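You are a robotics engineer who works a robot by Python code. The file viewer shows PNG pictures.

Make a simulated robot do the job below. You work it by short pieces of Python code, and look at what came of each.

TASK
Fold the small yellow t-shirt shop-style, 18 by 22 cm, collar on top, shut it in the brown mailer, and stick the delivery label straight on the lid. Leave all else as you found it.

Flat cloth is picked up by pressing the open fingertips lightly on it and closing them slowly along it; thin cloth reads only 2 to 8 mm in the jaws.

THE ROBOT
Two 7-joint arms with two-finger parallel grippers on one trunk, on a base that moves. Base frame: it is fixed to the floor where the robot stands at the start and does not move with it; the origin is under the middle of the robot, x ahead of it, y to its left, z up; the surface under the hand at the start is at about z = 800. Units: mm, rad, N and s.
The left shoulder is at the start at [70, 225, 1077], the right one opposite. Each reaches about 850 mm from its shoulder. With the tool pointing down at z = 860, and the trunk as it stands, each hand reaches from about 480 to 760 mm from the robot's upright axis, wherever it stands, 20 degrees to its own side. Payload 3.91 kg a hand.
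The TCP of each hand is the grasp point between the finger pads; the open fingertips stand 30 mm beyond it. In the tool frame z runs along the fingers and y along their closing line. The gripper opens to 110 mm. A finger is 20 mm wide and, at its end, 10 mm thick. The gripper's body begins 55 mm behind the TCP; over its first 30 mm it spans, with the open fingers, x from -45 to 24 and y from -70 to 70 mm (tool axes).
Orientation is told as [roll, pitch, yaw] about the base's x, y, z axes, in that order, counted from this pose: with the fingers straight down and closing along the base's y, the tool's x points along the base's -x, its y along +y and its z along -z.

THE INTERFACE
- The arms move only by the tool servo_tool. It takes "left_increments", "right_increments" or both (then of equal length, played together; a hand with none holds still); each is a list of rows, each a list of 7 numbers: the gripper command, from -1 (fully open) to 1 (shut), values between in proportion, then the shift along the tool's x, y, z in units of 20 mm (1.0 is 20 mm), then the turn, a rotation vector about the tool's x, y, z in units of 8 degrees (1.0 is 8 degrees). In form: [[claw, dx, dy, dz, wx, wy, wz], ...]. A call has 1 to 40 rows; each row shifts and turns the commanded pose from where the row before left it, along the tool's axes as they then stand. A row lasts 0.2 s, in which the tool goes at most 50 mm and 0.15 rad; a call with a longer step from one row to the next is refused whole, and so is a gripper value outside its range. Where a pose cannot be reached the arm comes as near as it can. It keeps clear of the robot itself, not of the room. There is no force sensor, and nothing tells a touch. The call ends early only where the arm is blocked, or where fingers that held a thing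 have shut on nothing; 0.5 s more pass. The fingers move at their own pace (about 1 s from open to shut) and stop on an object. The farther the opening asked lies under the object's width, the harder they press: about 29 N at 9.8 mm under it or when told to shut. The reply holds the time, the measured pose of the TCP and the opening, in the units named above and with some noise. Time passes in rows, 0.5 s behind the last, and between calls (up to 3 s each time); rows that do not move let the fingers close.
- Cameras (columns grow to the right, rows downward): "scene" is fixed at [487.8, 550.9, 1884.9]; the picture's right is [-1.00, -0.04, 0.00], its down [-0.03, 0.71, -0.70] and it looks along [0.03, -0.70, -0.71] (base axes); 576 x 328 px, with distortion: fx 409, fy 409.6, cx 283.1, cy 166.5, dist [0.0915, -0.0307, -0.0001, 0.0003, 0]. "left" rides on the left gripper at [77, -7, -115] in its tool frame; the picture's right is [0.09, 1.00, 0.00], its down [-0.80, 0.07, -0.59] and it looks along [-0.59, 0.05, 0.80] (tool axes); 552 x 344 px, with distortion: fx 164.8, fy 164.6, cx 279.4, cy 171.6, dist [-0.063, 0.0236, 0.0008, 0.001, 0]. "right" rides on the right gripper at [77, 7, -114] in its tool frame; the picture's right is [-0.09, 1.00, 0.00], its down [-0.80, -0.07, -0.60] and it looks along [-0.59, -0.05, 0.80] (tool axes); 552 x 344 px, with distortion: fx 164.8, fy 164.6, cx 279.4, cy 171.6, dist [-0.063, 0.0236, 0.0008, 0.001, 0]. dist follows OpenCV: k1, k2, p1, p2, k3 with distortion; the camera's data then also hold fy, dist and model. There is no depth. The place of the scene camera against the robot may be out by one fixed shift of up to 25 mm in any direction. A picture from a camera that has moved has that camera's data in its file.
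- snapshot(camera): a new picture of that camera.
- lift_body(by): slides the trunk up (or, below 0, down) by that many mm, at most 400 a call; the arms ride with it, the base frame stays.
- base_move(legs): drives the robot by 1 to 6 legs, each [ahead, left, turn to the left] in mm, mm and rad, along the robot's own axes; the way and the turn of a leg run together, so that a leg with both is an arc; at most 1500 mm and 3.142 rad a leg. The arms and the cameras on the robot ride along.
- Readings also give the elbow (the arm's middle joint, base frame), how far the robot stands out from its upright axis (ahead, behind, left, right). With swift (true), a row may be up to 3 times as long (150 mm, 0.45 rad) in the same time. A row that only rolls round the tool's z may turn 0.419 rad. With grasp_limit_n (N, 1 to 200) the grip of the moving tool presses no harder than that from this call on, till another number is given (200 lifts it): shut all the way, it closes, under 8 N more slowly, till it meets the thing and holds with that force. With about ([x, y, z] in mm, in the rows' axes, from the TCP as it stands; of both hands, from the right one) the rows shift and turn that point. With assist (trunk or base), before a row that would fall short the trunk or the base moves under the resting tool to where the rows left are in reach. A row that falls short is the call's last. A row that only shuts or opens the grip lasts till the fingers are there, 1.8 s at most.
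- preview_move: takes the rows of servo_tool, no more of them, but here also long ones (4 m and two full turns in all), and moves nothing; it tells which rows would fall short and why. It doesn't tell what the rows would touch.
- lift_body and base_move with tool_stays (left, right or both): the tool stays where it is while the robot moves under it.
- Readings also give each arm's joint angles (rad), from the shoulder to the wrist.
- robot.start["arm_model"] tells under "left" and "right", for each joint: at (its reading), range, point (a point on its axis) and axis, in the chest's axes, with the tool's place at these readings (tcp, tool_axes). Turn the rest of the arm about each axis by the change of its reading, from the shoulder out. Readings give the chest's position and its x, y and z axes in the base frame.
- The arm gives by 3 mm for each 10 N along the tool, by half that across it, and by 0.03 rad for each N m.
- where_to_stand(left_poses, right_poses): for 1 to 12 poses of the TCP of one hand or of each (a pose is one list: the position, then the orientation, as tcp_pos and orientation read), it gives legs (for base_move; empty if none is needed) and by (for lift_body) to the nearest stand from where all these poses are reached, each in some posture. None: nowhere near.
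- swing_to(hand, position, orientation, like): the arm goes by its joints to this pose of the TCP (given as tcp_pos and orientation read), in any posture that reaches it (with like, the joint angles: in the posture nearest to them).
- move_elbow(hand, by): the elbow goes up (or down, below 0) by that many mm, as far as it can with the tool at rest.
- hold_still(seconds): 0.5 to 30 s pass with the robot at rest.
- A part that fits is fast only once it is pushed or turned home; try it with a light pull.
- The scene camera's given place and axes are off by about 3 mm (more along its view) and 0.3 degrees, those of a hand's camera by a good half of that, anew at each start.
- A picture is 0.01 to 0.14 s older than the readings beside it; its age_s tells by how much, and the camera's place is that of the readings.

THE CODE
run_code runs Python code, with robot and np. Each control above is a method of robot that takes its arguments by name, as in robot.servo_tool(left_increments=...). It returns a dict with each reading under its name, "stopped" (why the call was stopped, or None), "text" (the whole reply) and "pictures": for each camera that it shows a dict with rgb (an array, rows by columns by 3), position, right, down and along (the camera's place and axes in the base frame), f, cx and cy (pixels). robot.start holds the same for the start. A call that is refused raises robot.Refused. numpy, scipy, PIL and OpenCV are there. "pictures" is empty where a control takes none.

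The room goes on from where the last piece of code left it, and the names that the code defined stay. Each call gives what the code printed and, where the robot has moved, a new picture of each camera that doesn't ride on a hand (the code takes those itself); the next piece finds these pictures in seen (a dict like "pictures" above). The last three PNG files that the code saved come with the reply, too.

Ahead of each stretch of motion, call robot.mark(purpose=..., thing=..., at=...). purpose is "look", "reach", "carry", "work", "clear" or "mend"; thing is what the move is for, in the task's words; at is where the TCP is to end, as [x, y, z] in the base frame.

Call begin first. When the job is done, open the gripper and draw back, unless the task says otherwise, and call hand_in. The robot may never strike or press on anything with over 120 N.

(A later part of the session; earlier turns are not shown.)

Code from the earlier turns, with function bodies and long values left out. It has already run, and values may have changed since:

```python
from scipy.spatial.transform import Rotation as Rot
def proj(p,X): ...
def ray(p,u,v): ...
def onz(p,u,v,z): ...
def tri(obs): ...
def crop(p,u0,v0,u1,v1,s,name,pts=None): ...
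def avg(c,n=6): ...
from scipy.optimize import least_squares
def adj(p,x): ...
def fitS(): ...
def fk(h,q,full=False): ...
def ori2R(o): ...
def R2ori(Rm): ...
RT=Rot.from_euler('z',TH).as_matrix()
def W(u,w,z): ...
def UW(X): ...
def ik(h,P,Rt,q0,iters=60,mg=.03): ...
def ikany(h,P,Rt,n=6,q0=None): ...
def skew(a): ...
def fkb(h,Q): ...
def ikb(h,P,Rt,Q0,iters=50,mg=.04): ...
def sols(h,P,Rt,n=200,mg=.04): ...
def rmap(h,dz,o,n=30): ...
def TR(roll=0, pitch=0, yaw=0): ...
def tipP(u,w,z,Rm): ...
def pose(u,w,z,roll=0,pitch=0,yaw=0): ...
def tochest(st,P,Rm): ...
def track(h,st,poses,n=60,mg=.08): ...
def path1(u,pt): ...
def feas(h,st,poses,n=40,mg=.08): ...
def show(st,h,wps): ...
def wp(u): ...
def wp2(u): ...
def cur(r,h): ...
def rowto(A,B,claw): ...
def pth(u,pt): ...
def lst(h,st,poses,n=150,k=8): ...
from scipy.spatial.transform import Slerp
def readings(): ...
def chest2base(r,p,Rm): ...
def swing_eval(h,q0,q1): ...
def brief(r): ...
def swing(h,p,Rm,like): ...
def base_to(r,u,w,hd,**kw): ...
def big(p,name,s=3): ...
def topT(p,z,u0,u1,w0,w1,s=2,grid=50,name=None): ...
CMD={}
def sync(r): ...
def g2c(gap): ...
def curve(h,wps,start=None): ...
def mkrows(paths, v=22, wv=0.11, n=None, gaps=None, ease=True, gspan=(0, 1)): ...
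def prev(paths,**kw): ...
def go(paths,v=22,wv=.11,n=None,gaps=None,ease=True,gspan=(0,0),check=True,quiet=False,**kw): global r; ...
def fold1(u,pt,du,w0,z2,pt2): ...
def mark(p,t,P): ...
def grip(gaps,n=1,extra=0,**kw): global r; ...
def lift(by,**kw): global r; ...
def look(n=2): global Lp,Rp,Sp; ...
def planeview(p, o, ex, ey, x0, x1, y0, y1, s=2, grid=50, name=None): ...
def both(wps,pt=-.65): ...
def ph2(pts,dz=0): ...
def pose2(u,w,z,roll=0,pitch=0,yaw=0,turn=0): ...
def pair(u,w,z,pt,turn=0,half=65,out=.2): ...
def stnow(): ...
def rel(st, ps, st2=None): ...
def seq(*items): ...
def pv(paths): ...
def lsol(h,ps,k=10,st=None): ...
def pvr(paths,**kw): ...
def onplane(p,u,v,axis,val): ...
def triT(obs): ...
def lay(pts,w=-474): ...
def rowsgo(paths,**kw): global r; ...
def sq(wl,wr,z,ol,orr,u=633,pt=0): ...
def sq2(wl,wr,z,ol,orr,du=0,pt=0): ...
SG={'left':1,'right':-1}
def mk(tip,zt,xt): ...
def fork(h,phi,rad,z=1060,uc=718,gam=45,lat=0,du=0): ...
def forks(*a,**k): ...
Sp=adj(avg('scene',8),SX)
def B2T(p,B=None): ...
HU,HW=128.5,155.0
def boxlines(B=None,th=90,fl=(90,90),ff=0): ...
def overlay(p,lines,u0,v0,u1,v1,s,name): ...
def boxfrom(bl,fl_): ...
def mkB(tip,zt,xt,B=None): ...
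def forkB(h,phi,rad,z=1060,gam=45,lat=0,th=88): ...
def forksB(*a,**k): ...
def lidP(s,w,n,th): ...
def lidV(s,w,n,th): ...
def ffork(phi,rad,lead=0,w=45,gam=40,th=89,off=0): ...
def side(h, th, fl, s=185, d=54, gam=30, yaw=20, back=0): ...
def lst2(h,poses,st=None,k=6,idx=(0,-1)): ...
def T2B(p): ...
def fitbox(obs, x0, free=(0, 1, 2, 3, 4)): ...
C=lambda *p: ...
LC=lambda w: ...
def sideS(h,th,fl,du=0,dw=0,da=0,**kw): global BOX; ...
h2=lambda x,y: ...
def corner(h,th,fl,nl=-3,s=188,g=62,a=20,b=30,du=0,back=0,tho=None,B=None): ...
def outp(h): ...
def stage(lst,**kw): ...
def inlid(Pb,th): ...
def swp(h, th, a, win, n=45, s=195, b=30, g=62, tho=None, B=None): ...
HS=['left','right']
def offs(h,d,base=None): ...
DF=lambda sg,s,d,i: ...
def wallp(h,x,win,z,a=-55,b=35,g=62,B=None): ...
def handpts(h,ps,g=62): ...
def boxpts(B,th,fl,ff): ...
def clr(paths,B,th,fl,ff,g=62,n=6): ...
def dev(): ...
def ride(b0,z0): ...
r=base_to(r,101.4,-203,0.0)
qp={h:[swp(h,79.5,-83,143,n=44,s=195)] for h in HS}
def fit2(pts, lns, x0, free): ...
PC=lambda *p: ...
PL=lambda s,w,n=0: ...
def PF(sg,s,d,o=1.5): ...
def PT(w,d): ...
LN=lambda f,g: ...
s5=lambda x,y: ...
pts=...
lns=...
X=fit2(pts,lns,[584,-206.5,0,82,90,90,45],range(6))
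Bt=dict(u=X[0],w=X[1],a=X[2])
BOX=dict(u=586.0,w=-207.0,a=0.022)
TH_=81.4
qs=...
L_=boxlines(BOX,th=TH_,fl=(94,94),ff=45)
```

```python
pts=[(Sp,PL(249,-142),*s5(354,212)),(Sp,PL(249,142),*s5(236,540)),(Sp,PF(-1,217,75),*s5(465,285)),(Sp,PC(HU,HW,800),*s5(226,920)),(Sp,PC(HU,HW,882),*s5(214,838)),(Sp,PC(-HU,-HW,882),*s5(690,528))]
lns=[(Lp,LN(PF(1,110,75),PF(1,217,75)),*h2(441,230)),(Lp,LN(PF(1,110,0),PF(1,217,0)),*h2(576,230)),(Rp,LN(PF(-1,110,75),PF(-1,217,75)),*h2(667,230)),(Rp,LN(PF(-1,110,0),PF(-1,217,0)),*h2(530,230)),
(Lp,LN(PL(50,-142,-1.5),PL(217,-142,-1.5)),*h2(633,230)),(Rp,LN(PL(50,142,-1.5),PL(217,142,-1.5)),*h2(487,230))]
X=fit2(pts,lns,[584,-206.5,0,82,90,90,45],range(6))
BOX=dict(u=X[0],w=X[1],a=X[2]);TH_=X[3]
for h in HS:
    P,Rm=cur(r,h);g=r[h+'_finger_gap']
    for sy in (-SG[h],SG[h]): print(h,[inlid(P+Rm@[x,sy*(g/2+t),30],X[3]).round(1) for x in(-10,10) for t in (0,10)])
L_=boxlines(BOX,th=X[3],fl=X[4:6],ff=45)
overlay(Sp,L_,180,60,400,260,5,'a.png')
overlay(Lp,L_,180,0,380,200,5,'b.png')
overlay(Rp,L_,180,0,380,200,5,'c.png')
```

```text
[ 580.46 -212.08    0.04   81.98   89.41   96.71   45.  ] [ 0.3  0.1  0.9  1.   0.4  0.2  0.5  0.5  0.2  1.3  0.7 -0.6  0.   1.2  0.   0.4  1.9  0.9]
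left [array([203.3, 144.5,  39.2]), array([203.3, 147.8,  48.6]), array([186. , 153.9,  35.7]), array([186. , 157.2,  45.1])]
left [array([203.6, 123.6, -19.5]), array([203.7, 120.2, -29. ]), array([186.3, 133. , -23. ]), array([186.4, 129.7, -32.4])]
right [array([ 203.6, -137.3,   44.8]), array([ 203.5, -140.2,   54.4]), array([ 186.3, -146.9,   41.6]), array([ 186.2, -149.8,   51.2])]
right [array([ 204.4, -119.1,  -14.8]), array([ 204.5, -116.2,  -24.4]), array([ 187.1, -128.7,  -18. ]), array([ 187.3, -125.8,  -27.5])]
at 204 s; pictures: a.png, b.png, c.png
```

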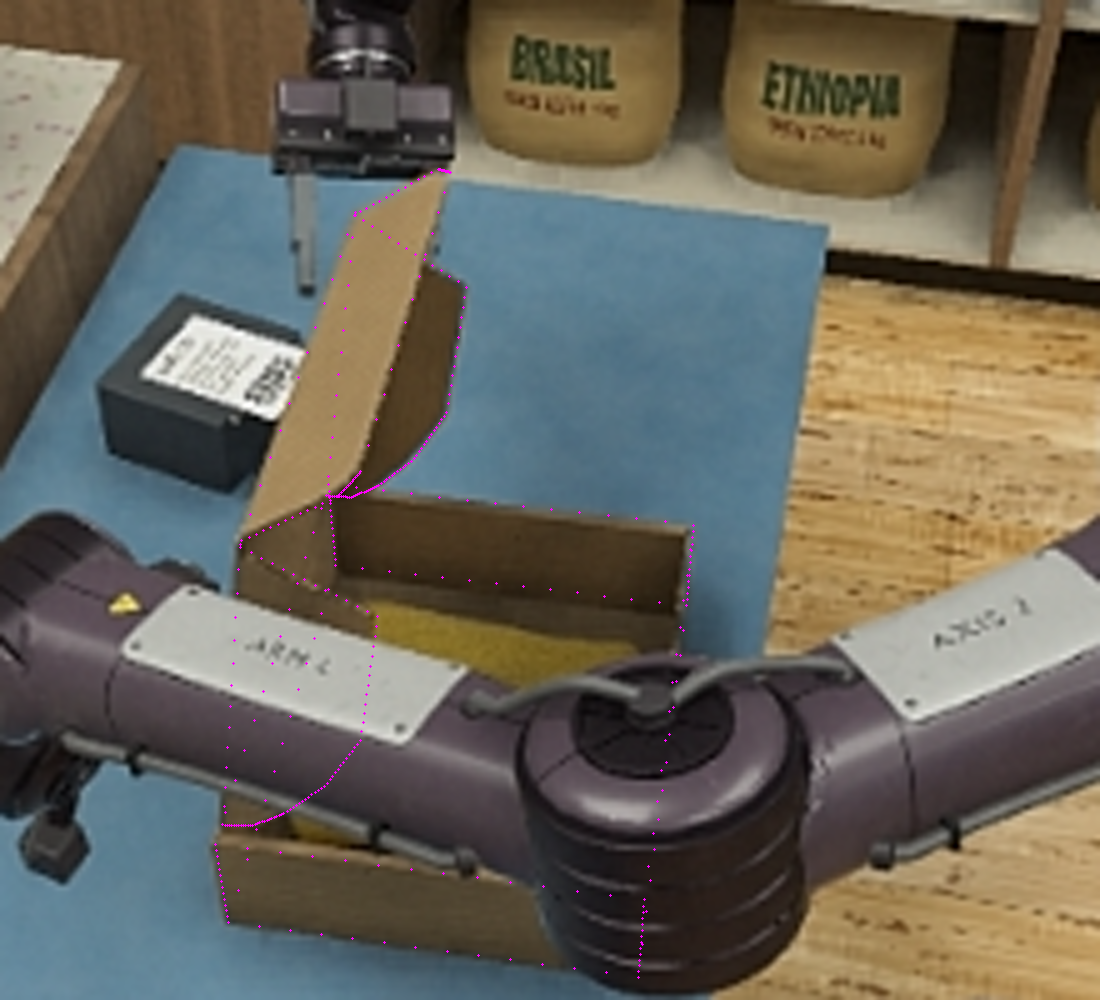

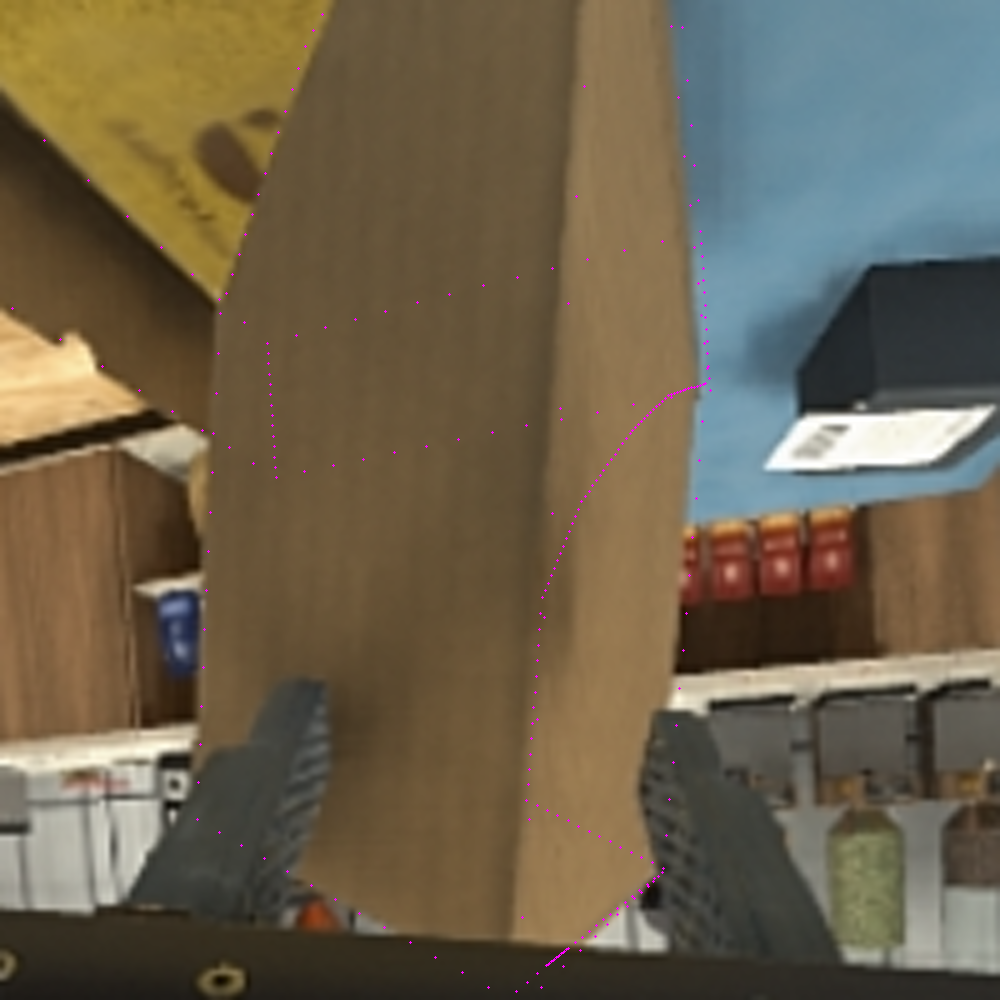

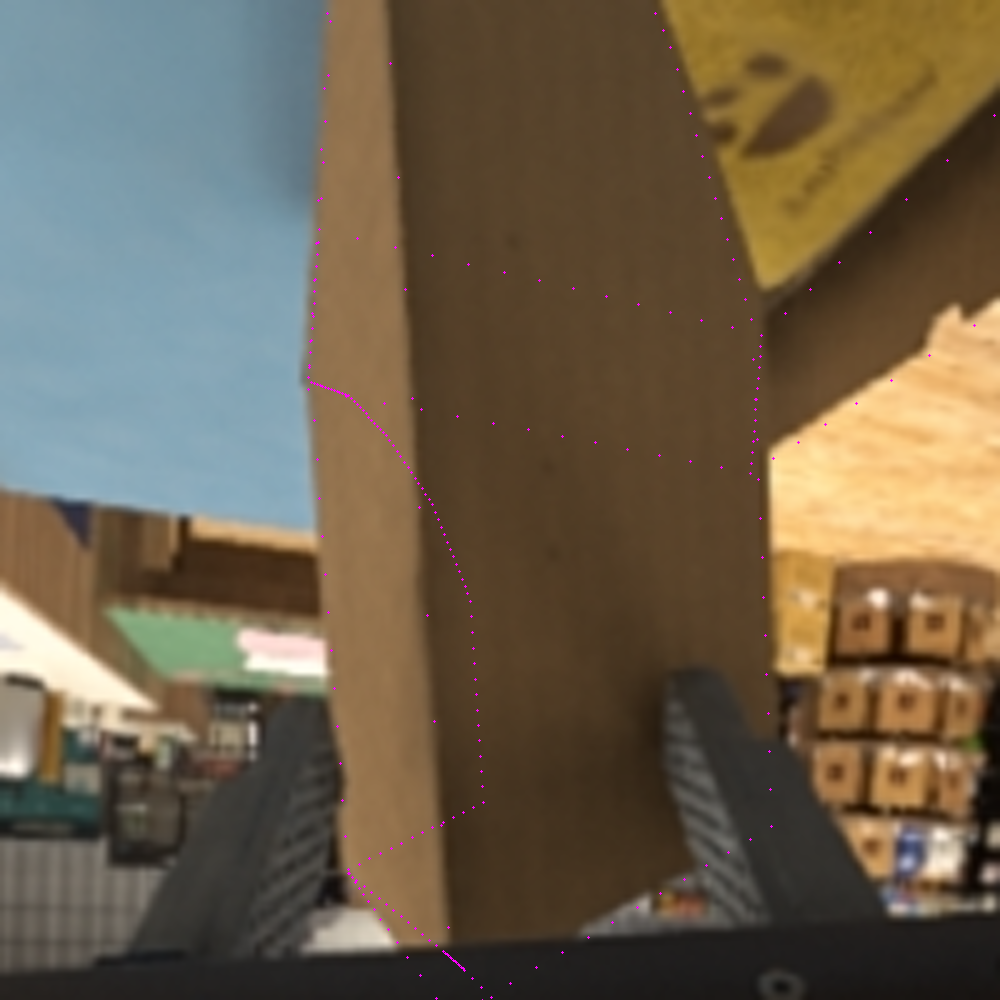

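```python
BOX=dict(u=580.5,w=-210.8,a=0.036)
qd={h:[swp(h,th,18,w_,n=n_,s=s_) for th,w_,n_,s_ in [(82,136,52,196),(80,135,60,196),(73,135,60,194),(65,135,60,191),(56,135,60,189)]] for h in HS}
print(pvr(qd,v=12,wv=.07))
mark('work','mailer lid and side flaps',qd['right'][-1][0])
go(qd,v=12,wv=.07)
dev();look(3)
L_=boxlines(BOX,th=56,fl=(98,98),ff=45)
overlay(Sp,L_,180,60,400,260,5,'a.png')
overlay(Lp,L_,0,0,552,344,2,'b.png')
overlay(Rp,L_,0,0,552,344,2,'c.png')
```

```text
every row is in reach
t 207.0 stopped None
 left tip(uwz) [ 575.3  -79.8 1026.3] ori [ 0.75 -0.68 -2.45] gap 62.3 q [ 1.21  1.18 -1.55  1.82 -0.63  0.51  0.13]
 right tip(uwz) [ 586.1 -341.  1026. ] ori [-0.76 -0.68  2.52] gap 62.7 q [ 1.62  1.12 -2.06  1.74 -0.43  0.68  0.18]
 base uw [  98.7 -204. ] hd 0.004 chest z 1336.2
left tool [ 0.2 -0.4 -0.8] table [-0.3  0.9  0.1]
right tool [ 0.7 -0.6  0.1] table [ 0.9 -0.  -0.2]
at 207 s; pictures: scene, a.png, b.png, c.png
```

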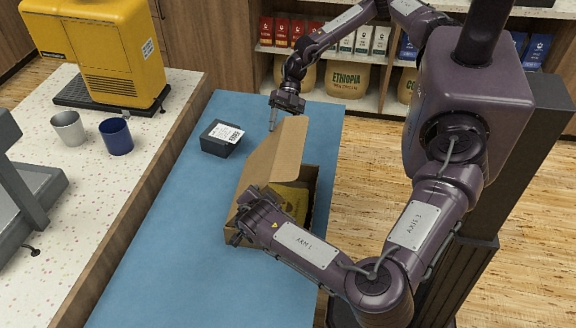

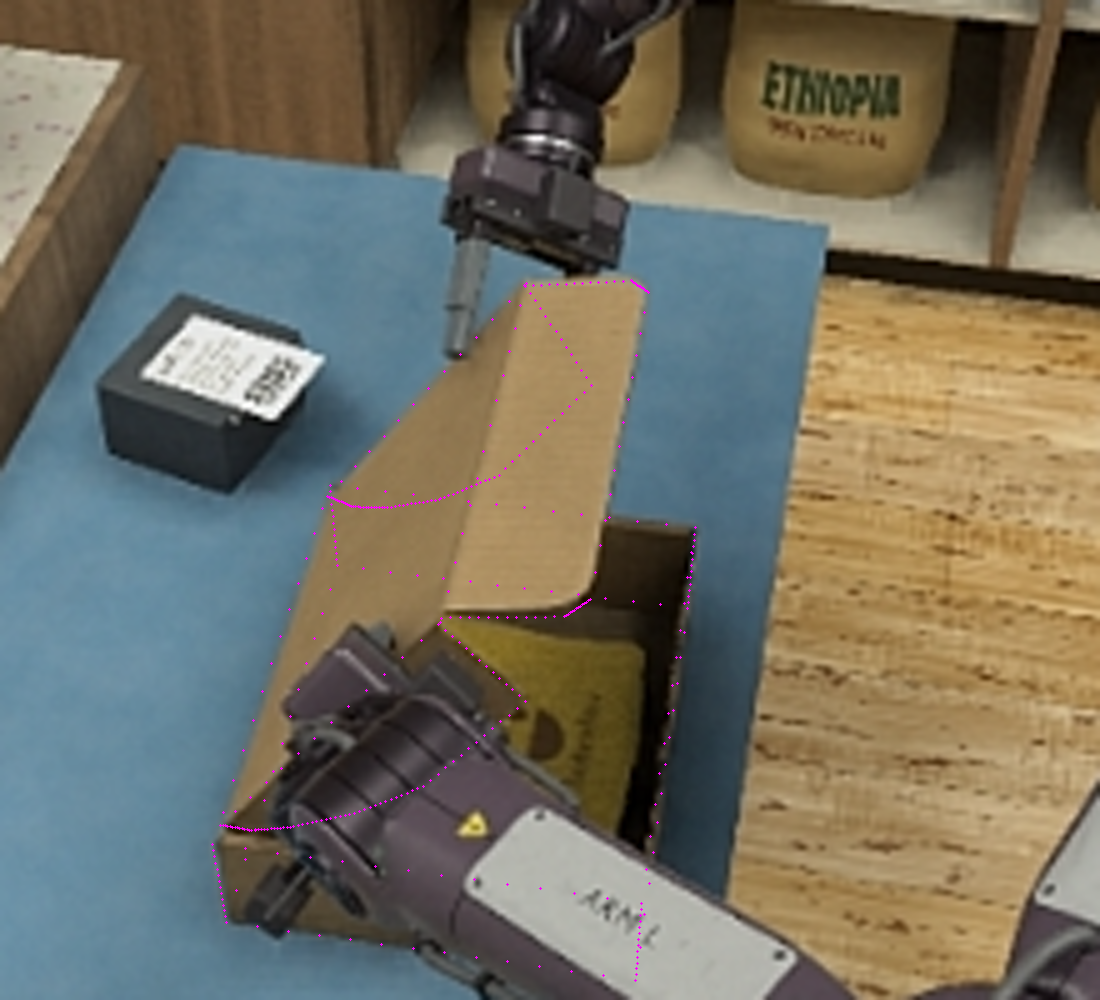

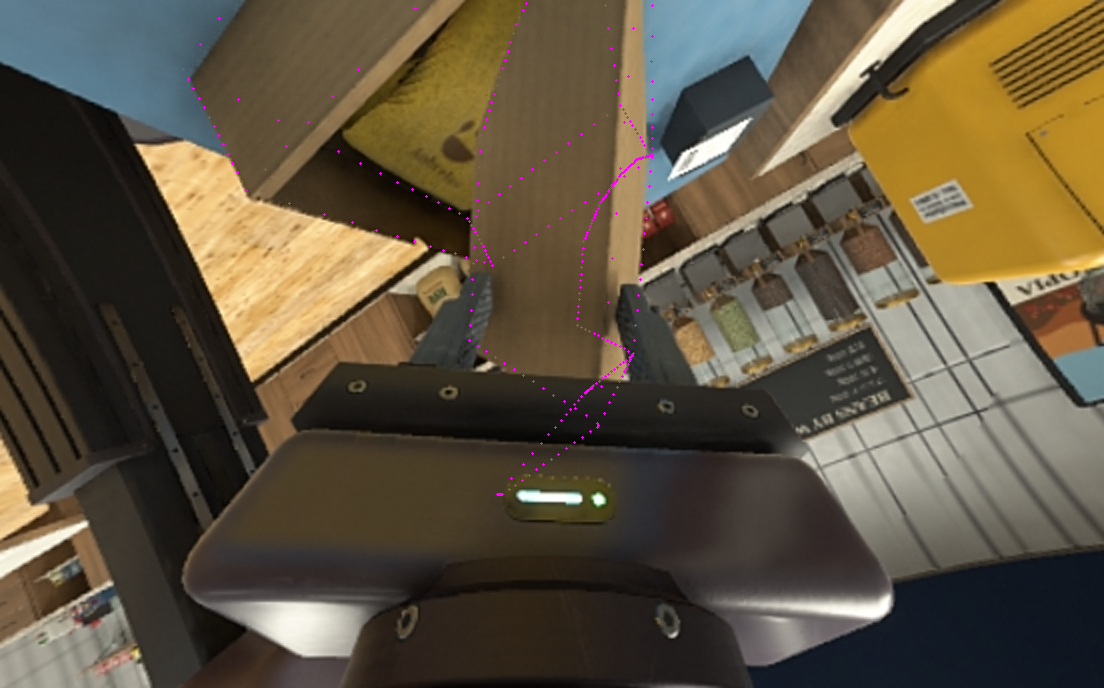

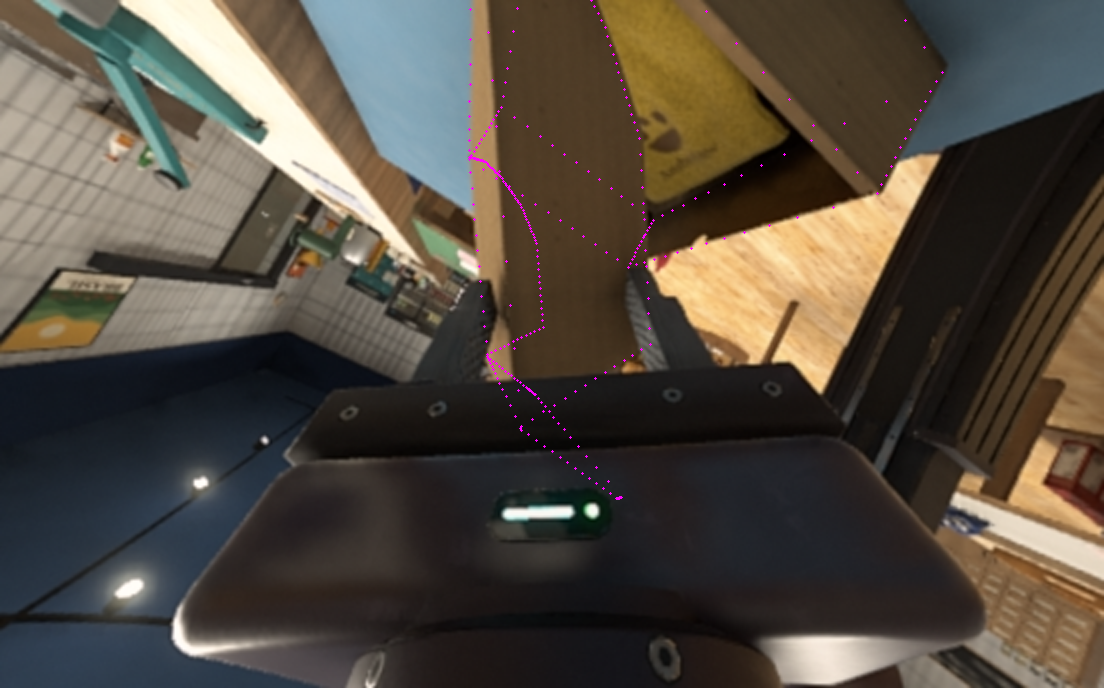

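```python
print([ (j['range']) for j in robot.start['arm_model']['right']['joints']] if 'joints' in robot.start['arm_model']['right'] else robot.start['arm_model']['right'].keys())
def backfork(th,w=0,g=86,e=34,bp=35,cl=0,up=0):
    E=np.radians(e);b=np.radians(bp);t=np.array([-np.sin(E),0,-np.cos(E)]);y=np.array([-np.cos(E),0,np.sin(E)])
    xr=128.5+cl;xf=xr-g*np.cos(E);T=np.radians(th);zf=884+(127-xf)*np.tan(T)+1.5/np.cos(T)+up
    tip=np.array([xf,w,zf])-g/2*y-10*np.sin(b)*t;ew=np.array([0,-1.,0])
    return mkB(tip,t*np.cos(b)+ew*np.sin(b),t*np.sin(b)-ew*np.cos(b))
def plough(x,z,c,w=0,lat=0):
    # rear tip corner at x,z; tool leaning so that it points backward by c degrees; camera on the robot's side
    Cc=np.radians(c);zt=np.array([np.sin(Cc),0,-np.cos(Cc)]);xt=np.array([-np.cos(Cc),0,-np.sin(Cc)])
    return mkB(np.array([x,w,z])+10*xt,zt,xt)
u0,w0,hd0,cz=stnow()
for dz in (0,-80,-160):
  for du in (0,40):
    st=(u0+du,w0,hd0,cz+dz);print('dz',dz,'du',du)
    print(' L');lst2('left',[backfork(24),backfork(3)],st,k=3)
    print(' R');lst2('right',[plough(-185,935,0),plough(-150,903,8),plough(-114,899,25)],st,k=3)
```

```text
dict_keys(['at', 'range', 'point', 'axis', 'slides', 'tcp', 'tool_axes'])
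dz 0 du 0
 L
none
 R
   [ 1.5   0.24 -1.91  2.06 -1.28 -0.22 -2.94] [ 1.58  0.03 -2.21  1.99 -1.12 -0.65 -2.79]
   [ 1.96 -0.04 -2.3   2.12 -0.74  0.   -2.74] [ 1.85 -0.26 -2.44  2.02 -0.83 -0.48 -2.58]
   [ 2.25 -0.34 -2.5   2.15 -0.3   0.09 -2.54] [ 1.92 -0.34 -2.48  2.03 -0.76 -0.44 -2.52]
dz 0 du 40
 L
   [ 0.97 -0.16  0.68  0.19 -0.74 -1.67 -0.69] [ 0.97 -0.16  0.63  0.13 -0.4  -1.59 -1.02]
   [ 1.25 -0.12 -2.38  0.25 -0.72  1.41  1.15] [ 1.15 -0.14 -2.46  0.14 -0.4   1.46  1.41]
   [ 1.08 -0.26  0.58  0.14  0.75 -1.64 -2.02] [ 1.03 -0.23  0.61  0.13  0.4  -1.59 -1.73]
 R
   [ 1.39  0.22 -1.84  2.14 -1.4  -0.32 -2.83] [ 1.36  0.09 -2.06  2.03 -1.39 -0.82 -2.71]
   [ 2.22 -0.34 -2.41  2.23 -0.39  0.01 -2.47] [ 1.83 -0.34 -2.41  2.09 -0.92 -0.52 -2.41]
   [-0.07  0.31 -1.    2.23  0.3  -1.95  0.71] [ 0.36  0.56 -1.44  2.13  0.24 -1.55  1.19]
dz -80 du 0
 L
   [ 1.13 -0.16  0.75  0.15 -0.62 -1.77 -0.71] [ 1.12 -0.17  0.68  0.13 -0.32 -1.7  -1.01]
   [ 1.39 -0.1  -2.43  0.29 -0.57  1.53  1.37] [ 1.28 -0.13 -2.48  0.14 -0.32  1.57  1.56]
   [ 1.25 -0.06 -2.46  0.13  0.62  1.62  2.43] [ 1.22 -0.09 -2.49  0.12  0.32  1.59  2.14]
 R
   [ 1.65  0.27 -1.74  2.18 -1.4  -0.02 -2.84] [ 1.63  0.14 -1.96  2.14 -1.39 -0.55 -2.72]
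   [ 1.82  0.23 -1.88  2.21 -1.22  0.05 -2.8 ] [ 1.79  0.06 -2.08  2.16 -1.23 -0.47 -2.66]
   [ 2.64 -0.34 -2.44  2.27 -0.08  0.28 -2.44] [ 2.28 -0.34 -2.36  2.21 -0.67 -0.26 -2.42]
dz -80 du 40
 L
   [ 1.07 -0.16  0.99  0.14 -1.29 -1.94 -0.1 ] [ 1.01 -0.19  0.89  0.24 -1.12 -1.87 -0.3 ]
   [ 1.54  0.12 -2.24  0.79 -0.67  1.23  1.32] [ 1.47  0.08 -2.27  0.71 -0.63  1.24  1.32]
   [ 1.18 -0.3   0.3   0.13  1.29 -1.93 -2.45] [ 1.1  -0.31  0.37  0.22  1.13 -1.86 -2.31]
 R
   [ 1.65  0.22 -1.74  2.29 -1.41 -0.04 -2.68] [ 1.69  0.01 -2.01  2.23 -1.4  -0.52 -2.5 ]
   [ 1.75  0.2  -1.81  2.3  -1.3  -0.   -2.67] [ 1.73 -0.01 -2.03  2.23 -1.36 -0.5  -2.49]
   [ 2.68 -0.34 -2.33  2.36 -0.12  0.22 -2.34] [ 2.21 -0.34 -2.25  2.28 -0.84 -0.31 -2.3 ]
dz -160 du 0
 L
   [ 1.53 -0.16 -2.49  0.26 -1.02  1.68  1.02] [ 1.46 -0.17 -2.49  0.21 -0.93  1.66  1.09]
   [ 1.58 -0.09 -2.39  0.4  -0.94  1.57  1.11] [ 1.51 -0.11 -2.41  0.34 -0.87  1.56  1.15]
   [ 1.49  0.06 -2.5   0.46  0.9   1.53  2.75] [ 1.42  0.03 -2.5   0.38  0.84  1.54  2.67]
 R
   [ 1.89  0.3  -1.63  2.25 -1.41  0.26 -2.78] [ 1.89  0.16 -1.84  2.27 -1.41 -0.28 -2.64]
   [ 2.26  0.23 -1.93  2.29 -0.99  0.39 -2.7 ] [ 2.24  0.02 -2.07  2.3  -1.03 -0.14 -2.55]
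   [ 2.88 -0.16 -2.37  2.33 -0.08  0.52 -2.43] [ 2.75 -0.34 -2.29  2.34 -0.41 -0.01 -2.35]
dz -160 du 40
 L
   [ 1.59  0.02 -2.05  0.57 -1.41  1.23  0.75] [ 1.54 -0.   -2.08  0.53 -1.34  1.24  0.77]
   [ 1.65  0.14 -2.09  0.83 -1.06  1.21  1.1 ] [ 1.6   0.12 -2.11  0.79 -1.02  1.21  1.09]
   [ 1.8   0.2  -2.51  1.07  0.12  1.26  2.05] [ 1.74  0.18 -2.51  1.02  0.1   1.25  2.  ]
 R
   [ 1.88  0.26 -1.58  2.35 -1.4   0.26 -2.62] [ 1.95  0.06 -1.84  2.36 -1.41 -0.24 -2.45]
   [ 2.22  0.22 -1.81  2.38 -1.04  0.37 -2.56] [ 2.22 -0.04 -1.97  2.38 -1.12 -0.15 -2.39]
   [ 2.88 -0.09 -2.24  2.42 -0.16  0.48 -2.35] [ 2.78 -0.34 -2.15  2.42 -0.48 -0.02 -2.22]
at 207 s; pictures: none, as the robot has not moved
```

```python
print(np.round(robot.start['arm_model']['right']['range'],2))
def plough(x,z,c,w=0,lat=0):
    # rear tip corner at x,z; tool pointing backward by c degrees; camera on the far side
    Cc=np.radians(c);zt=np.array([np.sin(Cc),0,-np.cos(Cc)]);xt=np.array([np.cos(Cc),0,np.sin(Cc)])
    return mkB(np.array([x,w,z])-10*xt,zt,xt)
cfL=[swp('left',56,18,135,n=60,s=189),swp('left',24,18,145,n=60,s=189)];cfR=[swp('right',56,18,135,n=60,s=189),swp('right',24,18,145,n=60,s=189)]
for st in [(110,-190,-.3,cz-80),(110,-170,-.45,cz-80),(125,-170,-.45,cz-40),(125,-170,-.45,cz)]:
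    print(st)
    print(' L');lst2('left',[backfork(24,w=20,bp=40),backfork(3,w=20,bp=40)],st,k=3)
    print(' R');lst2('right',[plough(-185,935,0),plough(-150,903,8),plough(-114,899,25)],st,k=3)
    print(' cL');lst2('left',cfL,st,k=2)
    print(' cR');lst2('right',cfR,st,k=2)
```

```text
[[-1.15  2.97]
 [-0.4   2.57]
 [-2.57  2.57]
 [ 0.03  2.51]
 [-1.47  1.47]
 [-2.01  2.01]
 [-3.    3.  ]]
(110, -190, -0.3, 1256.2)
 L
   [ 1.27  0.61 -1.49  0.82 -1.41  0.76  0.72] [ 1.24  0.55 -1.55  0.72 -1.38  0.8   0.66]
   [ 1.27  0.61 -1.49  0.82 -1.41  0.76  0.72] [ 1.24  0.55 -1.55  0.72 -1.38  0.8   0.66]
   [ 1.69  0.65 -2.5   1.2  -0.03  1.1   1.76] [ 1.61  0.62 -2.49  1.13 -0.01  1.1   1.75]
 R
   [ 1.64  0.02 -1.72  2.02 -1.41  0.    0.09] [ 1.63 -0.06 -1.93  2.01 -1.28 -0.52  0.16]
   [ 1.7   0.01 -1.75  2.03 -1.35  0.03  0.1 ] [ 1.68 -0.08 -1.96  2.01 -1.24 -0.49  0.18]
   [ 2.49 -0.34 -2.22  2.12 -0.34  0.35  0.47] [ 2.12 -0.34 -2.19  2.06 -0.8  -0.27  0.4 ]
 cL
   [-0.24  0.95  0.51  2.08 -1.41  0.3   0.05] [-0.72  0.41  0.66  2.24 -1.18  0.1  -0.87]
   [2.44 0.4  2.46 2.11 1.2  0.39 0.92] [ 2.34  0.99  2.51  2.26  0.96  0.17 -0.2 ]
 cR
   [ 1.1   0.57 -0.95  1.38 -1.41  0.43 -0.21] [ 0.57  0.9  -0.85  1.81 -0.86  0.32 -0.68]
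   [ 2.    0.53 -2.5   1.59  0.19  0.87  0.71] [ 1.76  0.83 -2.5   1.86  0.22  0.47 -0.12]
(110, -170, -0.45, 1256.2)
 L
   [ 1.07  0.86 -1.19  1.04 -1.41  0.61  0.8 ] [ 1.05  0.82 -1.22  0.96 -1.38  0.62  0.75]
   [ 1.15  0.89 -1.36  1.09 -1.3   0.71  0.87] [ 1.12  0.85 -1.39  1.02 -1.27  0.72  0.83]
   [ 1.75  0.87 -2.51  1.34 -0.17  1.02  1.66] [ 1.66  0.84 -2.48  1.28 -0.12  1.02  1.66]
 R
   [ 1.65 -0.06 -1.71  1.95 -1.4   0.02 -0.05] [ 1.63 -0.1  -1.91  1.96 -1.21 -0.51 -0.02]
   [ 1.79 -0.08 -1.81  1.97 -1.25  0.1  -0.01] [ 1.76 -0.16 -2.    1.98 -1.1  -0.44  0.04]
   [ 2.42 -0.34 -2.16  2.05 -0.45  0.36  0.3 ] [ 2.07 -0.34 -2.16  2.01 -0.8  -0.28  0.22]
 cL
   [-0.54  0.84  0.84  2.18 -1.4   0.32  0.06] [-0.85  0.24  0.81  2.3  -1.18  0.13 -0.91]
   [2.37 0.37 2.23 2.18 1.41 0.32 0.88] [ 2.05  0.86  2.43  2.28  1.39  0.06 -0.21]
 cR
   [ 1.28  0.36 -1.16  1.14 -1.41  0.55 -0.33] [ 0.8   0.74 -1.05  1.64 -0.92  0.39 -0.73]
   [ 1.92  0.32 -2.48  1.4   0.33  0.97  0.81] [ 1.74  0.6  -2.5   1.71  0.32  0.55 -0.02]
(125, -170, -0.45, 1296.2)
 L
   [ 0.93  0.82 -1.06  1.01 -1.41  0.52  0.74] [ 0.92  0.77 -1.11  0.91 -1.38  0.54  0.67]
   [ 1.01  0.86 -1.25  1.06 -1.29  0.63  0.82] [ 1.    0.81 -1.29  0.97 -1.26  0.65  0.76]
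   [ 1.65  0.86 -2.49  1.32 -0.11  0.98  1.65] [ 1.55  0.82 -2.46  1.24 -0.06  0.98  1.65]
 R
   [ 1.52 -0.06 -1.77  1.95 -1.41 -0.12 -0.06] [ 1.49 -0.1  -1.97  1.93 -1.19 -0.64 -0.06]
   [ 1.6  -0.07 -1.82  1.96 -1.33 -0.07 -0.04] [ 1.57 -0.13 -2.02  1.94 -1.14 -0.6  -0.02]
   [ 2.21 -0.34 -2.17  2.04 -0.6   0.22  0.25] [ 1.88 -0.34 -2.2   1.97 -0.86 -0.42  0.18]
 cL
   [-0.57  0.74  0.78  2.17 -1.4   0.25 -0.06] [-0.88  0.2   0.72  2.22 -1.13  0.13 -1.06]
   [2.23 0.42 2.29 2.17 1.41 0.24 0.77] [ 2.18  1.19  2.47  2.23  1.07  0.15 -0.35]
 cR
   [ 1.16  0.39 -1.11  1.17 -1.41  0.47 -0.39] [ 0.7   0.73 -1.02  1.6  -0.92  0.37 -0.84]
   [ 1.85  0.35 -2.47  1.43  0.25  0.92  0.69] [ 1.63  0.61 -2.48  1.67  0.31  0.54 -0.11]
(125, -170, -0.45, 1336.2)
 L
   [ 0.91  0.73 -1.08  0.83 -1.41  0.51  0.62] [ 0.92  0.66 -1.15  0.68 -1.39  0.56  0.53]
   [ 1.08  0.82 -1.51  1.   -1.1   0.77  0.86] [ 1.06  0.76 -1.56  0.89 -1.06  0.81  0.82]
   [ 1.52  0.79 -2.49  1.21  0.02  0.98  1.69] [ 1.42  0.75 -2.45  1.11  0.05  0.99  1.69]
 R
   [ 1.39 -0.05 -1.81  1.87 -1.4  -0.24 -0.13] [ 1.36 -0.07 -2.01  1.85 -1.12 -0.74 -0.2 ]
   [ 1.54 -0.1  -1.92  1.9  -1.24 -0.14 -0.08] [ 1.5  -0.16 -2.12  1.86 -1.02 -0.65 -0.09]
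   [ 2.   -0.34 -2.21  1.97 -0.71  0.11  0.16] [ 1.73 -0.34 -2.27  1.88 -0.84 -0.5   0.1 ]
 cL
   [-0.55  0.67  0.69  2.09 -1.4   0.17 -0.19] [-0.86  0.21  0.64  2.09 -1.09  0.13 -1.18]
   [2.08 0.48 2.39 2.09 1.41 0.17 0.74] [ 2.29  1.44  2.49  2.12  0.82  0.22 -0.44]
 cR
   [ 1.1   0.35 -1.1   1.08 -1.41  0.43 -0.49] [ 0.65  0.67 -1.02  1.48 -0.93  0.37 -0.95]
   [ 1.77  0.31 -2.51  1.36  0.3   0.9   0.67] [ 1.52  0.56 -2.49  1.56  0.36  0.55 -0.13]
at 207 s; pictures: none, as the robot has not moved
```

```python
qd={h:[swp(h,th,a,w_,n=n_,s=s_) for th,a,w_,n_,s_ in [(46,18,135,60,189),(36,18,135,60,189),(29,19,137,59.7,190),(24.5,25,147.5,57,191)]] for h in HS}
print(pvr(qd,v=14,wv=.08))
mark('work','mailer lid and side flaps',qd['right'][-1][0])
go(qd,v=14,wv=.08)
dev();look(3)
L_=boxlines(BOX,th=24.5,fl=(89,89),ff=45)
overlay(Sp,L_,180,90,400,290,5,'a.png')
overlay(Lp,L_,0,0,552,344,2,'b.png')
overlay(Rp,L_,0,0,552,344,2,'c.png')
```

```text
every row is in reach
t 209.4 stopped None
 left tip(uwz) [517.3 -73.4 941.4] ori [ 0.99 -0.17 -2.63] gap 62.3 q [ 0.93  1.31 -1.7   2.   -0.14  0.22 -0.52]
 right tip(uwz) [ 529.4 -351.6  940.6] ori [-0.99 -0.16  2.7 ] gap 62.7 q [ 1.33  1.28 -2.13  1.92 -0.07  0.36 -0.48]
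 base uw [  98.7 -204. ] hd 0.004 chest z 1335.2
left tool [-0.7 -0.4 -1.1] table [-1.2  0.7  0.4]
right tool [0.8 0.  0.5] table [ 0.8  0.1 -0.4]
at 209 s; pictures: scene, a.png, b.png, c.png
```

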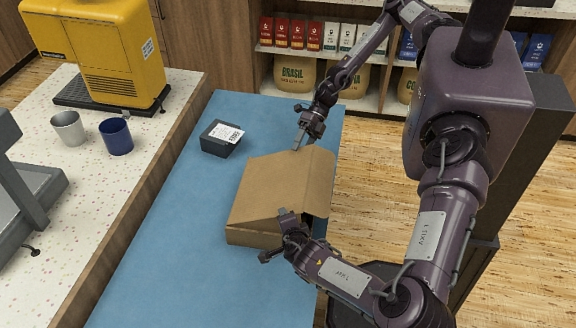

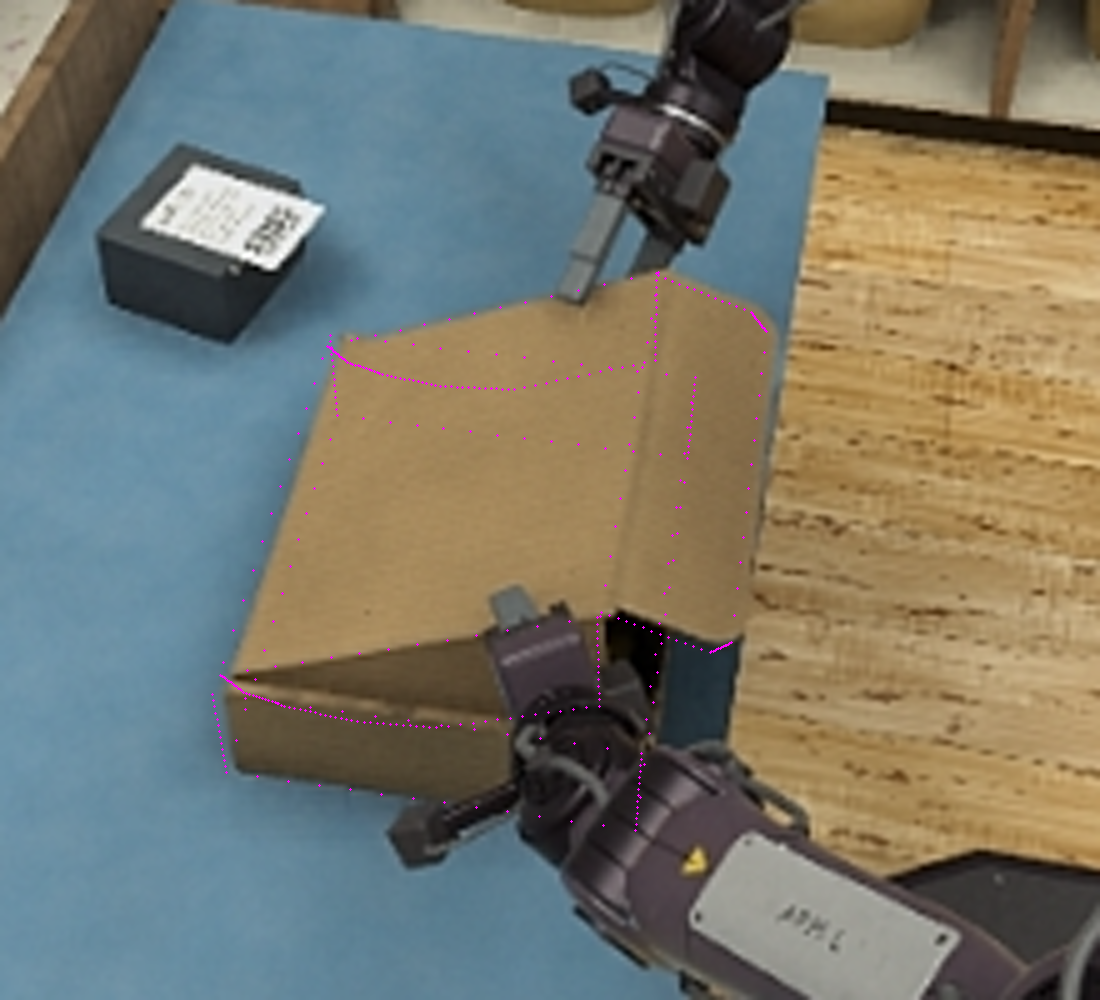

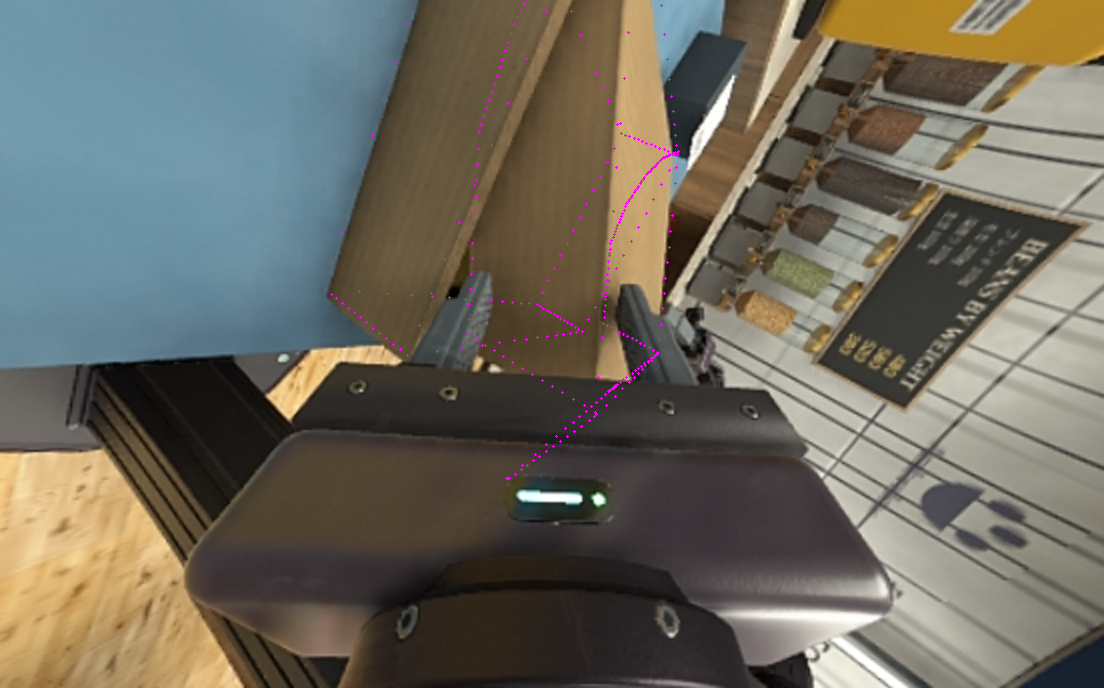

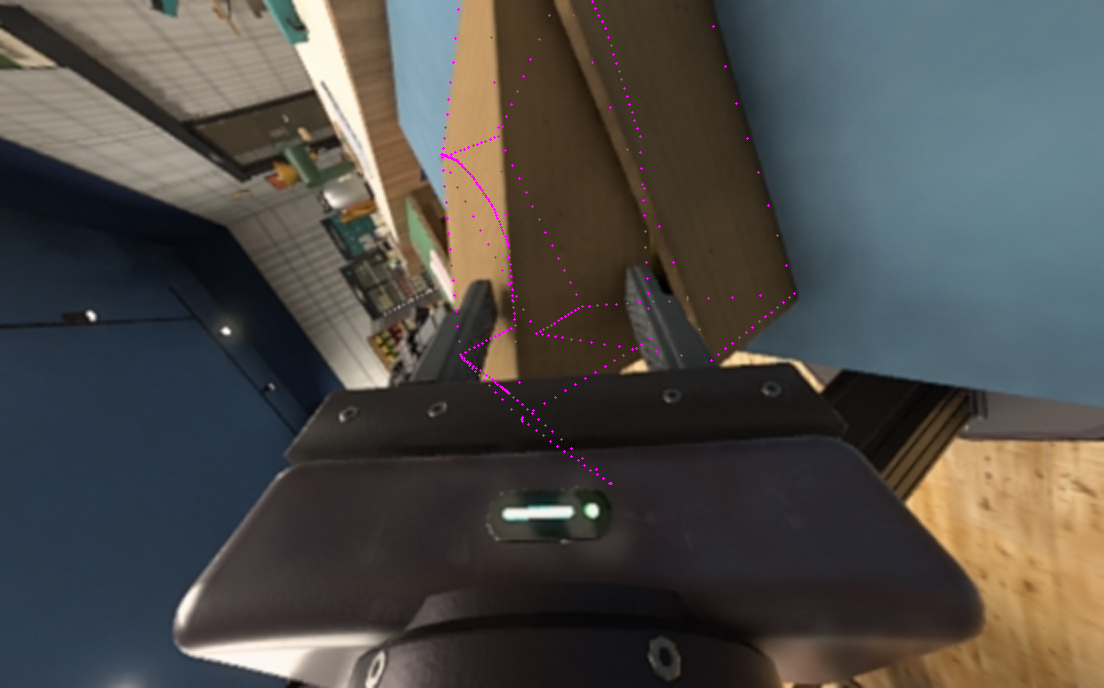

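```python
mark('reach','back of the mailer',CMD['left'][0])
r=base_to(r,128,-172,-0.38,tool_stays='both')
print(r['stopped']);dev();sync(r);look(3)
s5=lambda x,y:(180+x/5-.5,90+y/5-.5)
L_=boxlines(dict(BOX,u=BOX['u']-4),th=24.5,fl=(89,89),ff=45)
overlay(Sp,L_,180,90,400,290,5,'a.png')
overlay(Lp,L_,0,0,552,344,2,'b.png')
overlay(Rp,L_,0,0,552,344,2,'c.png')
```

```text
t 212.9 stopped None
 left tip(uwz) [517.5 -72.  941.7] ori [ 0.99 -0.17 -2.63] gap 62.3 q [ 0.66  1.7  -1.89  2.23  0.36  0.17 -0.58]
 right tip(uwz) [ 530.7 -350.3  940.1] ori [-0.99 -0.16  2.7 ] gap 62.3 q [ 1.36  0.83 -2.07  1.71 -0.19  0.47 -0.48]
 base uw [ 130.9 -172.4] hd -0.376 chest z 1335.1
None
left tool [-0.1 -0.7 -2.3] table [-1.2  2.   0.7]
right tool [ 1.3 -0.5  2.2] table [ 1.9  1.4 -0.9]
at 213 s; pictures: scene, a.png, b.png, c.png
```

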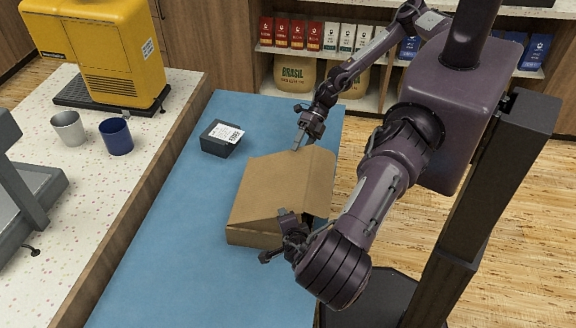

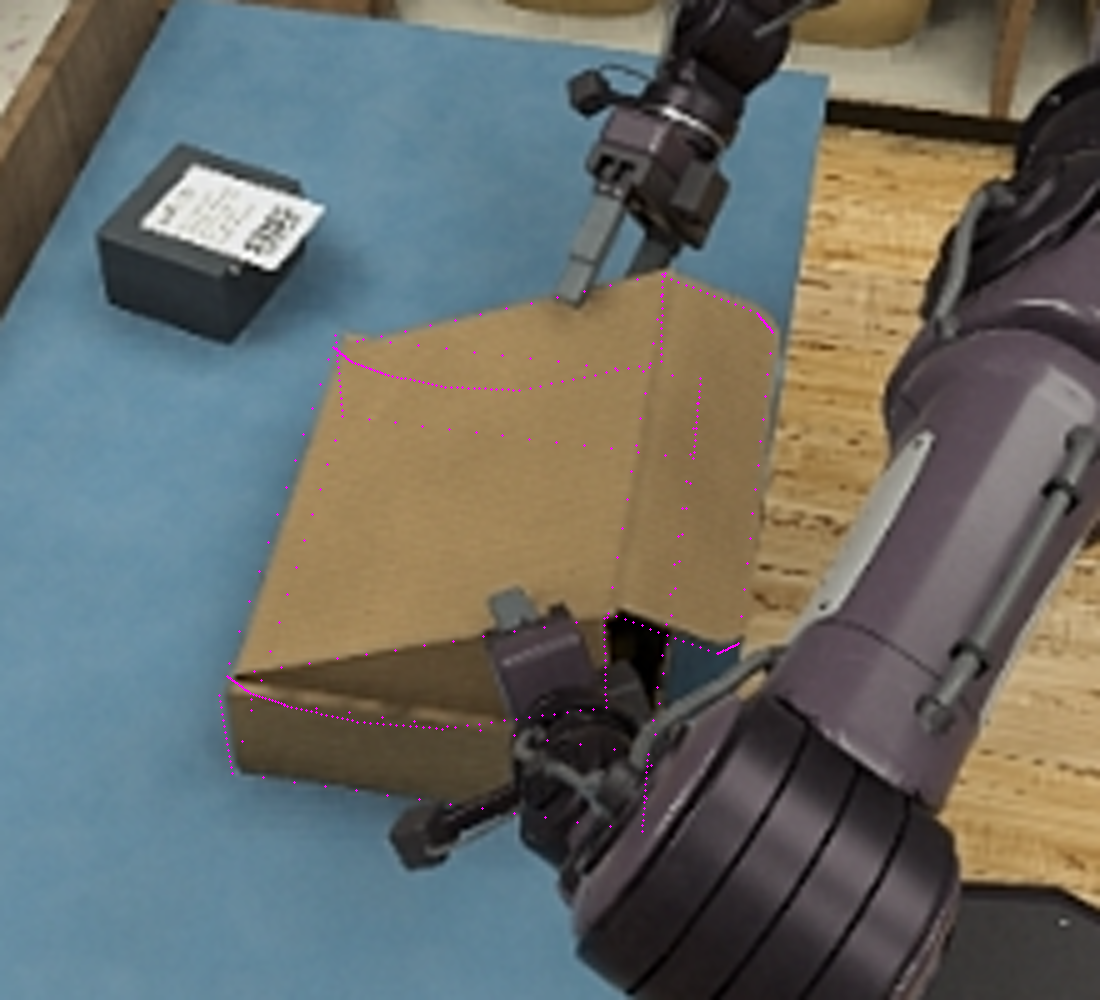

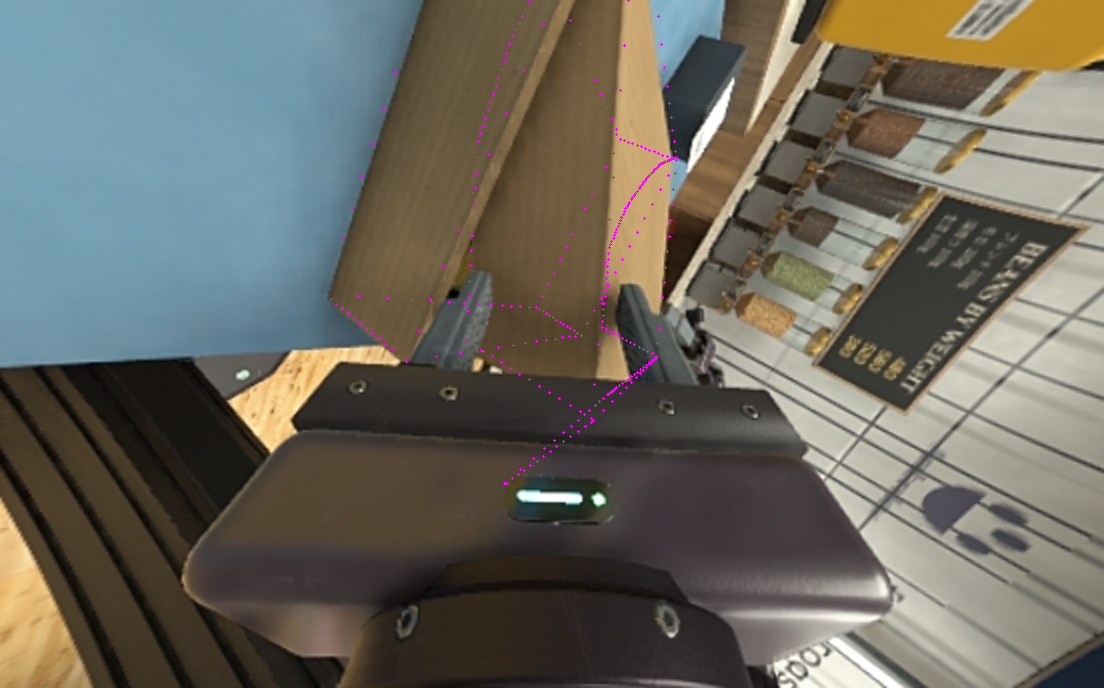

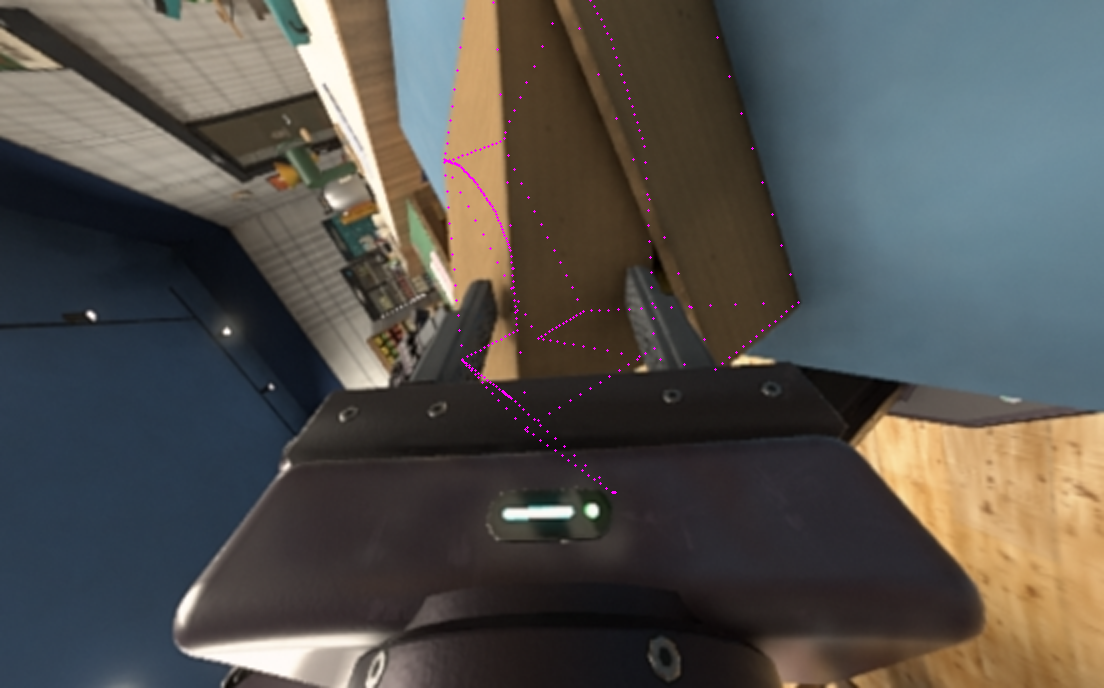

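```python
BOX=dict(u=576.5,w=-210.3,a=0.04)
_bp=boxpts
def boxpts(B,th,fl,ff):
    S_,W_=np.meshgrid(np.arange(0,250,4),np.arange(-142,143,4));L=[lidP(s,w,-1.5,th) for s,w in zip(S_.ravel(),W_.ravel())]
    D_,W_=np.meshgrid(np.arange(0,79,4),np.arange(-139,140,4));f=np.radians(ff);L+=[lidP(249+d*np.cos(f),w,d*np.sin(f),th) for d,w in zip(D_.ravel(),W_.ravel())]
    L+=[[x,w,z] for x in(-128.5,128.5) for w in np.arange(-155,156,4) for z in np.arange(802,883,4)]
    return np.vstack([_bp(B,th,fl,ff),B2T(np.array(L),B)])
def mixR(A,B,f): return Slerp([0,1],Rot.from_matrix([A[1],B[1]]))(f).as_matrix()
def at(tipB,Rm): 
    t=B2T(tipB)[0];return (tipP(*t,Rm),Rm)
def backoff(h,d,ps=None):
    P,Rm=ps or CMD[h];return (P-d*Rm[:,2],Rm)
fin=backfork(24.7,w=15,bp=40,cl=2,up=0.5)
ql={'left':[backoff('left',42),at([15,175,1000],mixR(CMD['left'],fin,.45)),at([85,70,965],mixR(CMD['left'],fin,.92)),backfork(24.7,w=15,bp=40,cl=8,up=22),fin]}
clr(ql,BOX,24.7,89,45,g=86)
print(pvr(ql,v=26,wv=.13,gaps={'left':86},gspan=(.3,.7)))
print(T2B(UW(fin[0]+30*fin[1][:,2])))
```

```text
left [12 15 18 22 25 29 42 48 43 44 51 38 30 35 42 46 38 30 21 14  9  7  6  5  4  1]
every row is in reach
[ 98.45  15.   898.62]
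at 213 s; pictures: scene
```

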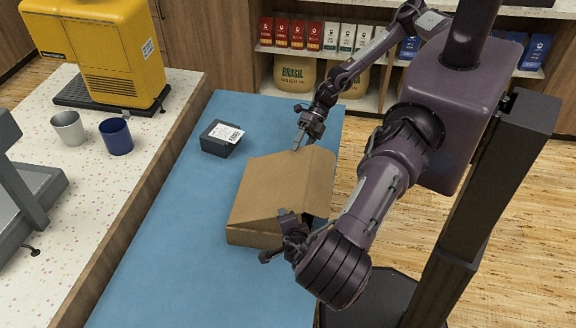

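```python
mark('reach','back of the mailer',fin[0])
go(ql,v=25,wv=.13,gaps={'left':86},gspan=(.3,.7))
dev();look(3)
L_=boxlines(BOX,th=24.7,fl=(89,89),ff=45)
overlay(Sp,L_,180,90,400,290,5,'a.png')
overlay(Lp,L_,0,0,552,344,2,'b.png')
overlay(Rp,L_,0,0,552,344,2,'c.png')
```

```text
t 217.3 stopped None
 left tip(uwz) [ 674.9 -191.5  898.3] ori [-0.72 -0.56 -1.1 ] gap 85.9 q [ 1.05  0.71 -1.38  0.94 -1.23  0.66  0.78]
 right tip(uwz) [ 530.5 -350.3  940. ] ori [-0.99 -0.16  2.7 ] gap 62.3 q [ 1.36  0.84 -2.07  1.72 -0.19  0.46 -0.48]
 base uw [ 130.8 -172.3] hd -0.376 chest z 1334.5
left tool [-0.4  0.6  0. ] table [ 0.7 -0.3 -0.2]
right tool [-0.1  0.2 -0. ] table [-0.2 -0.  -0.1]
at 217 s; pictures: scene, a.png, b.png, c.png
```

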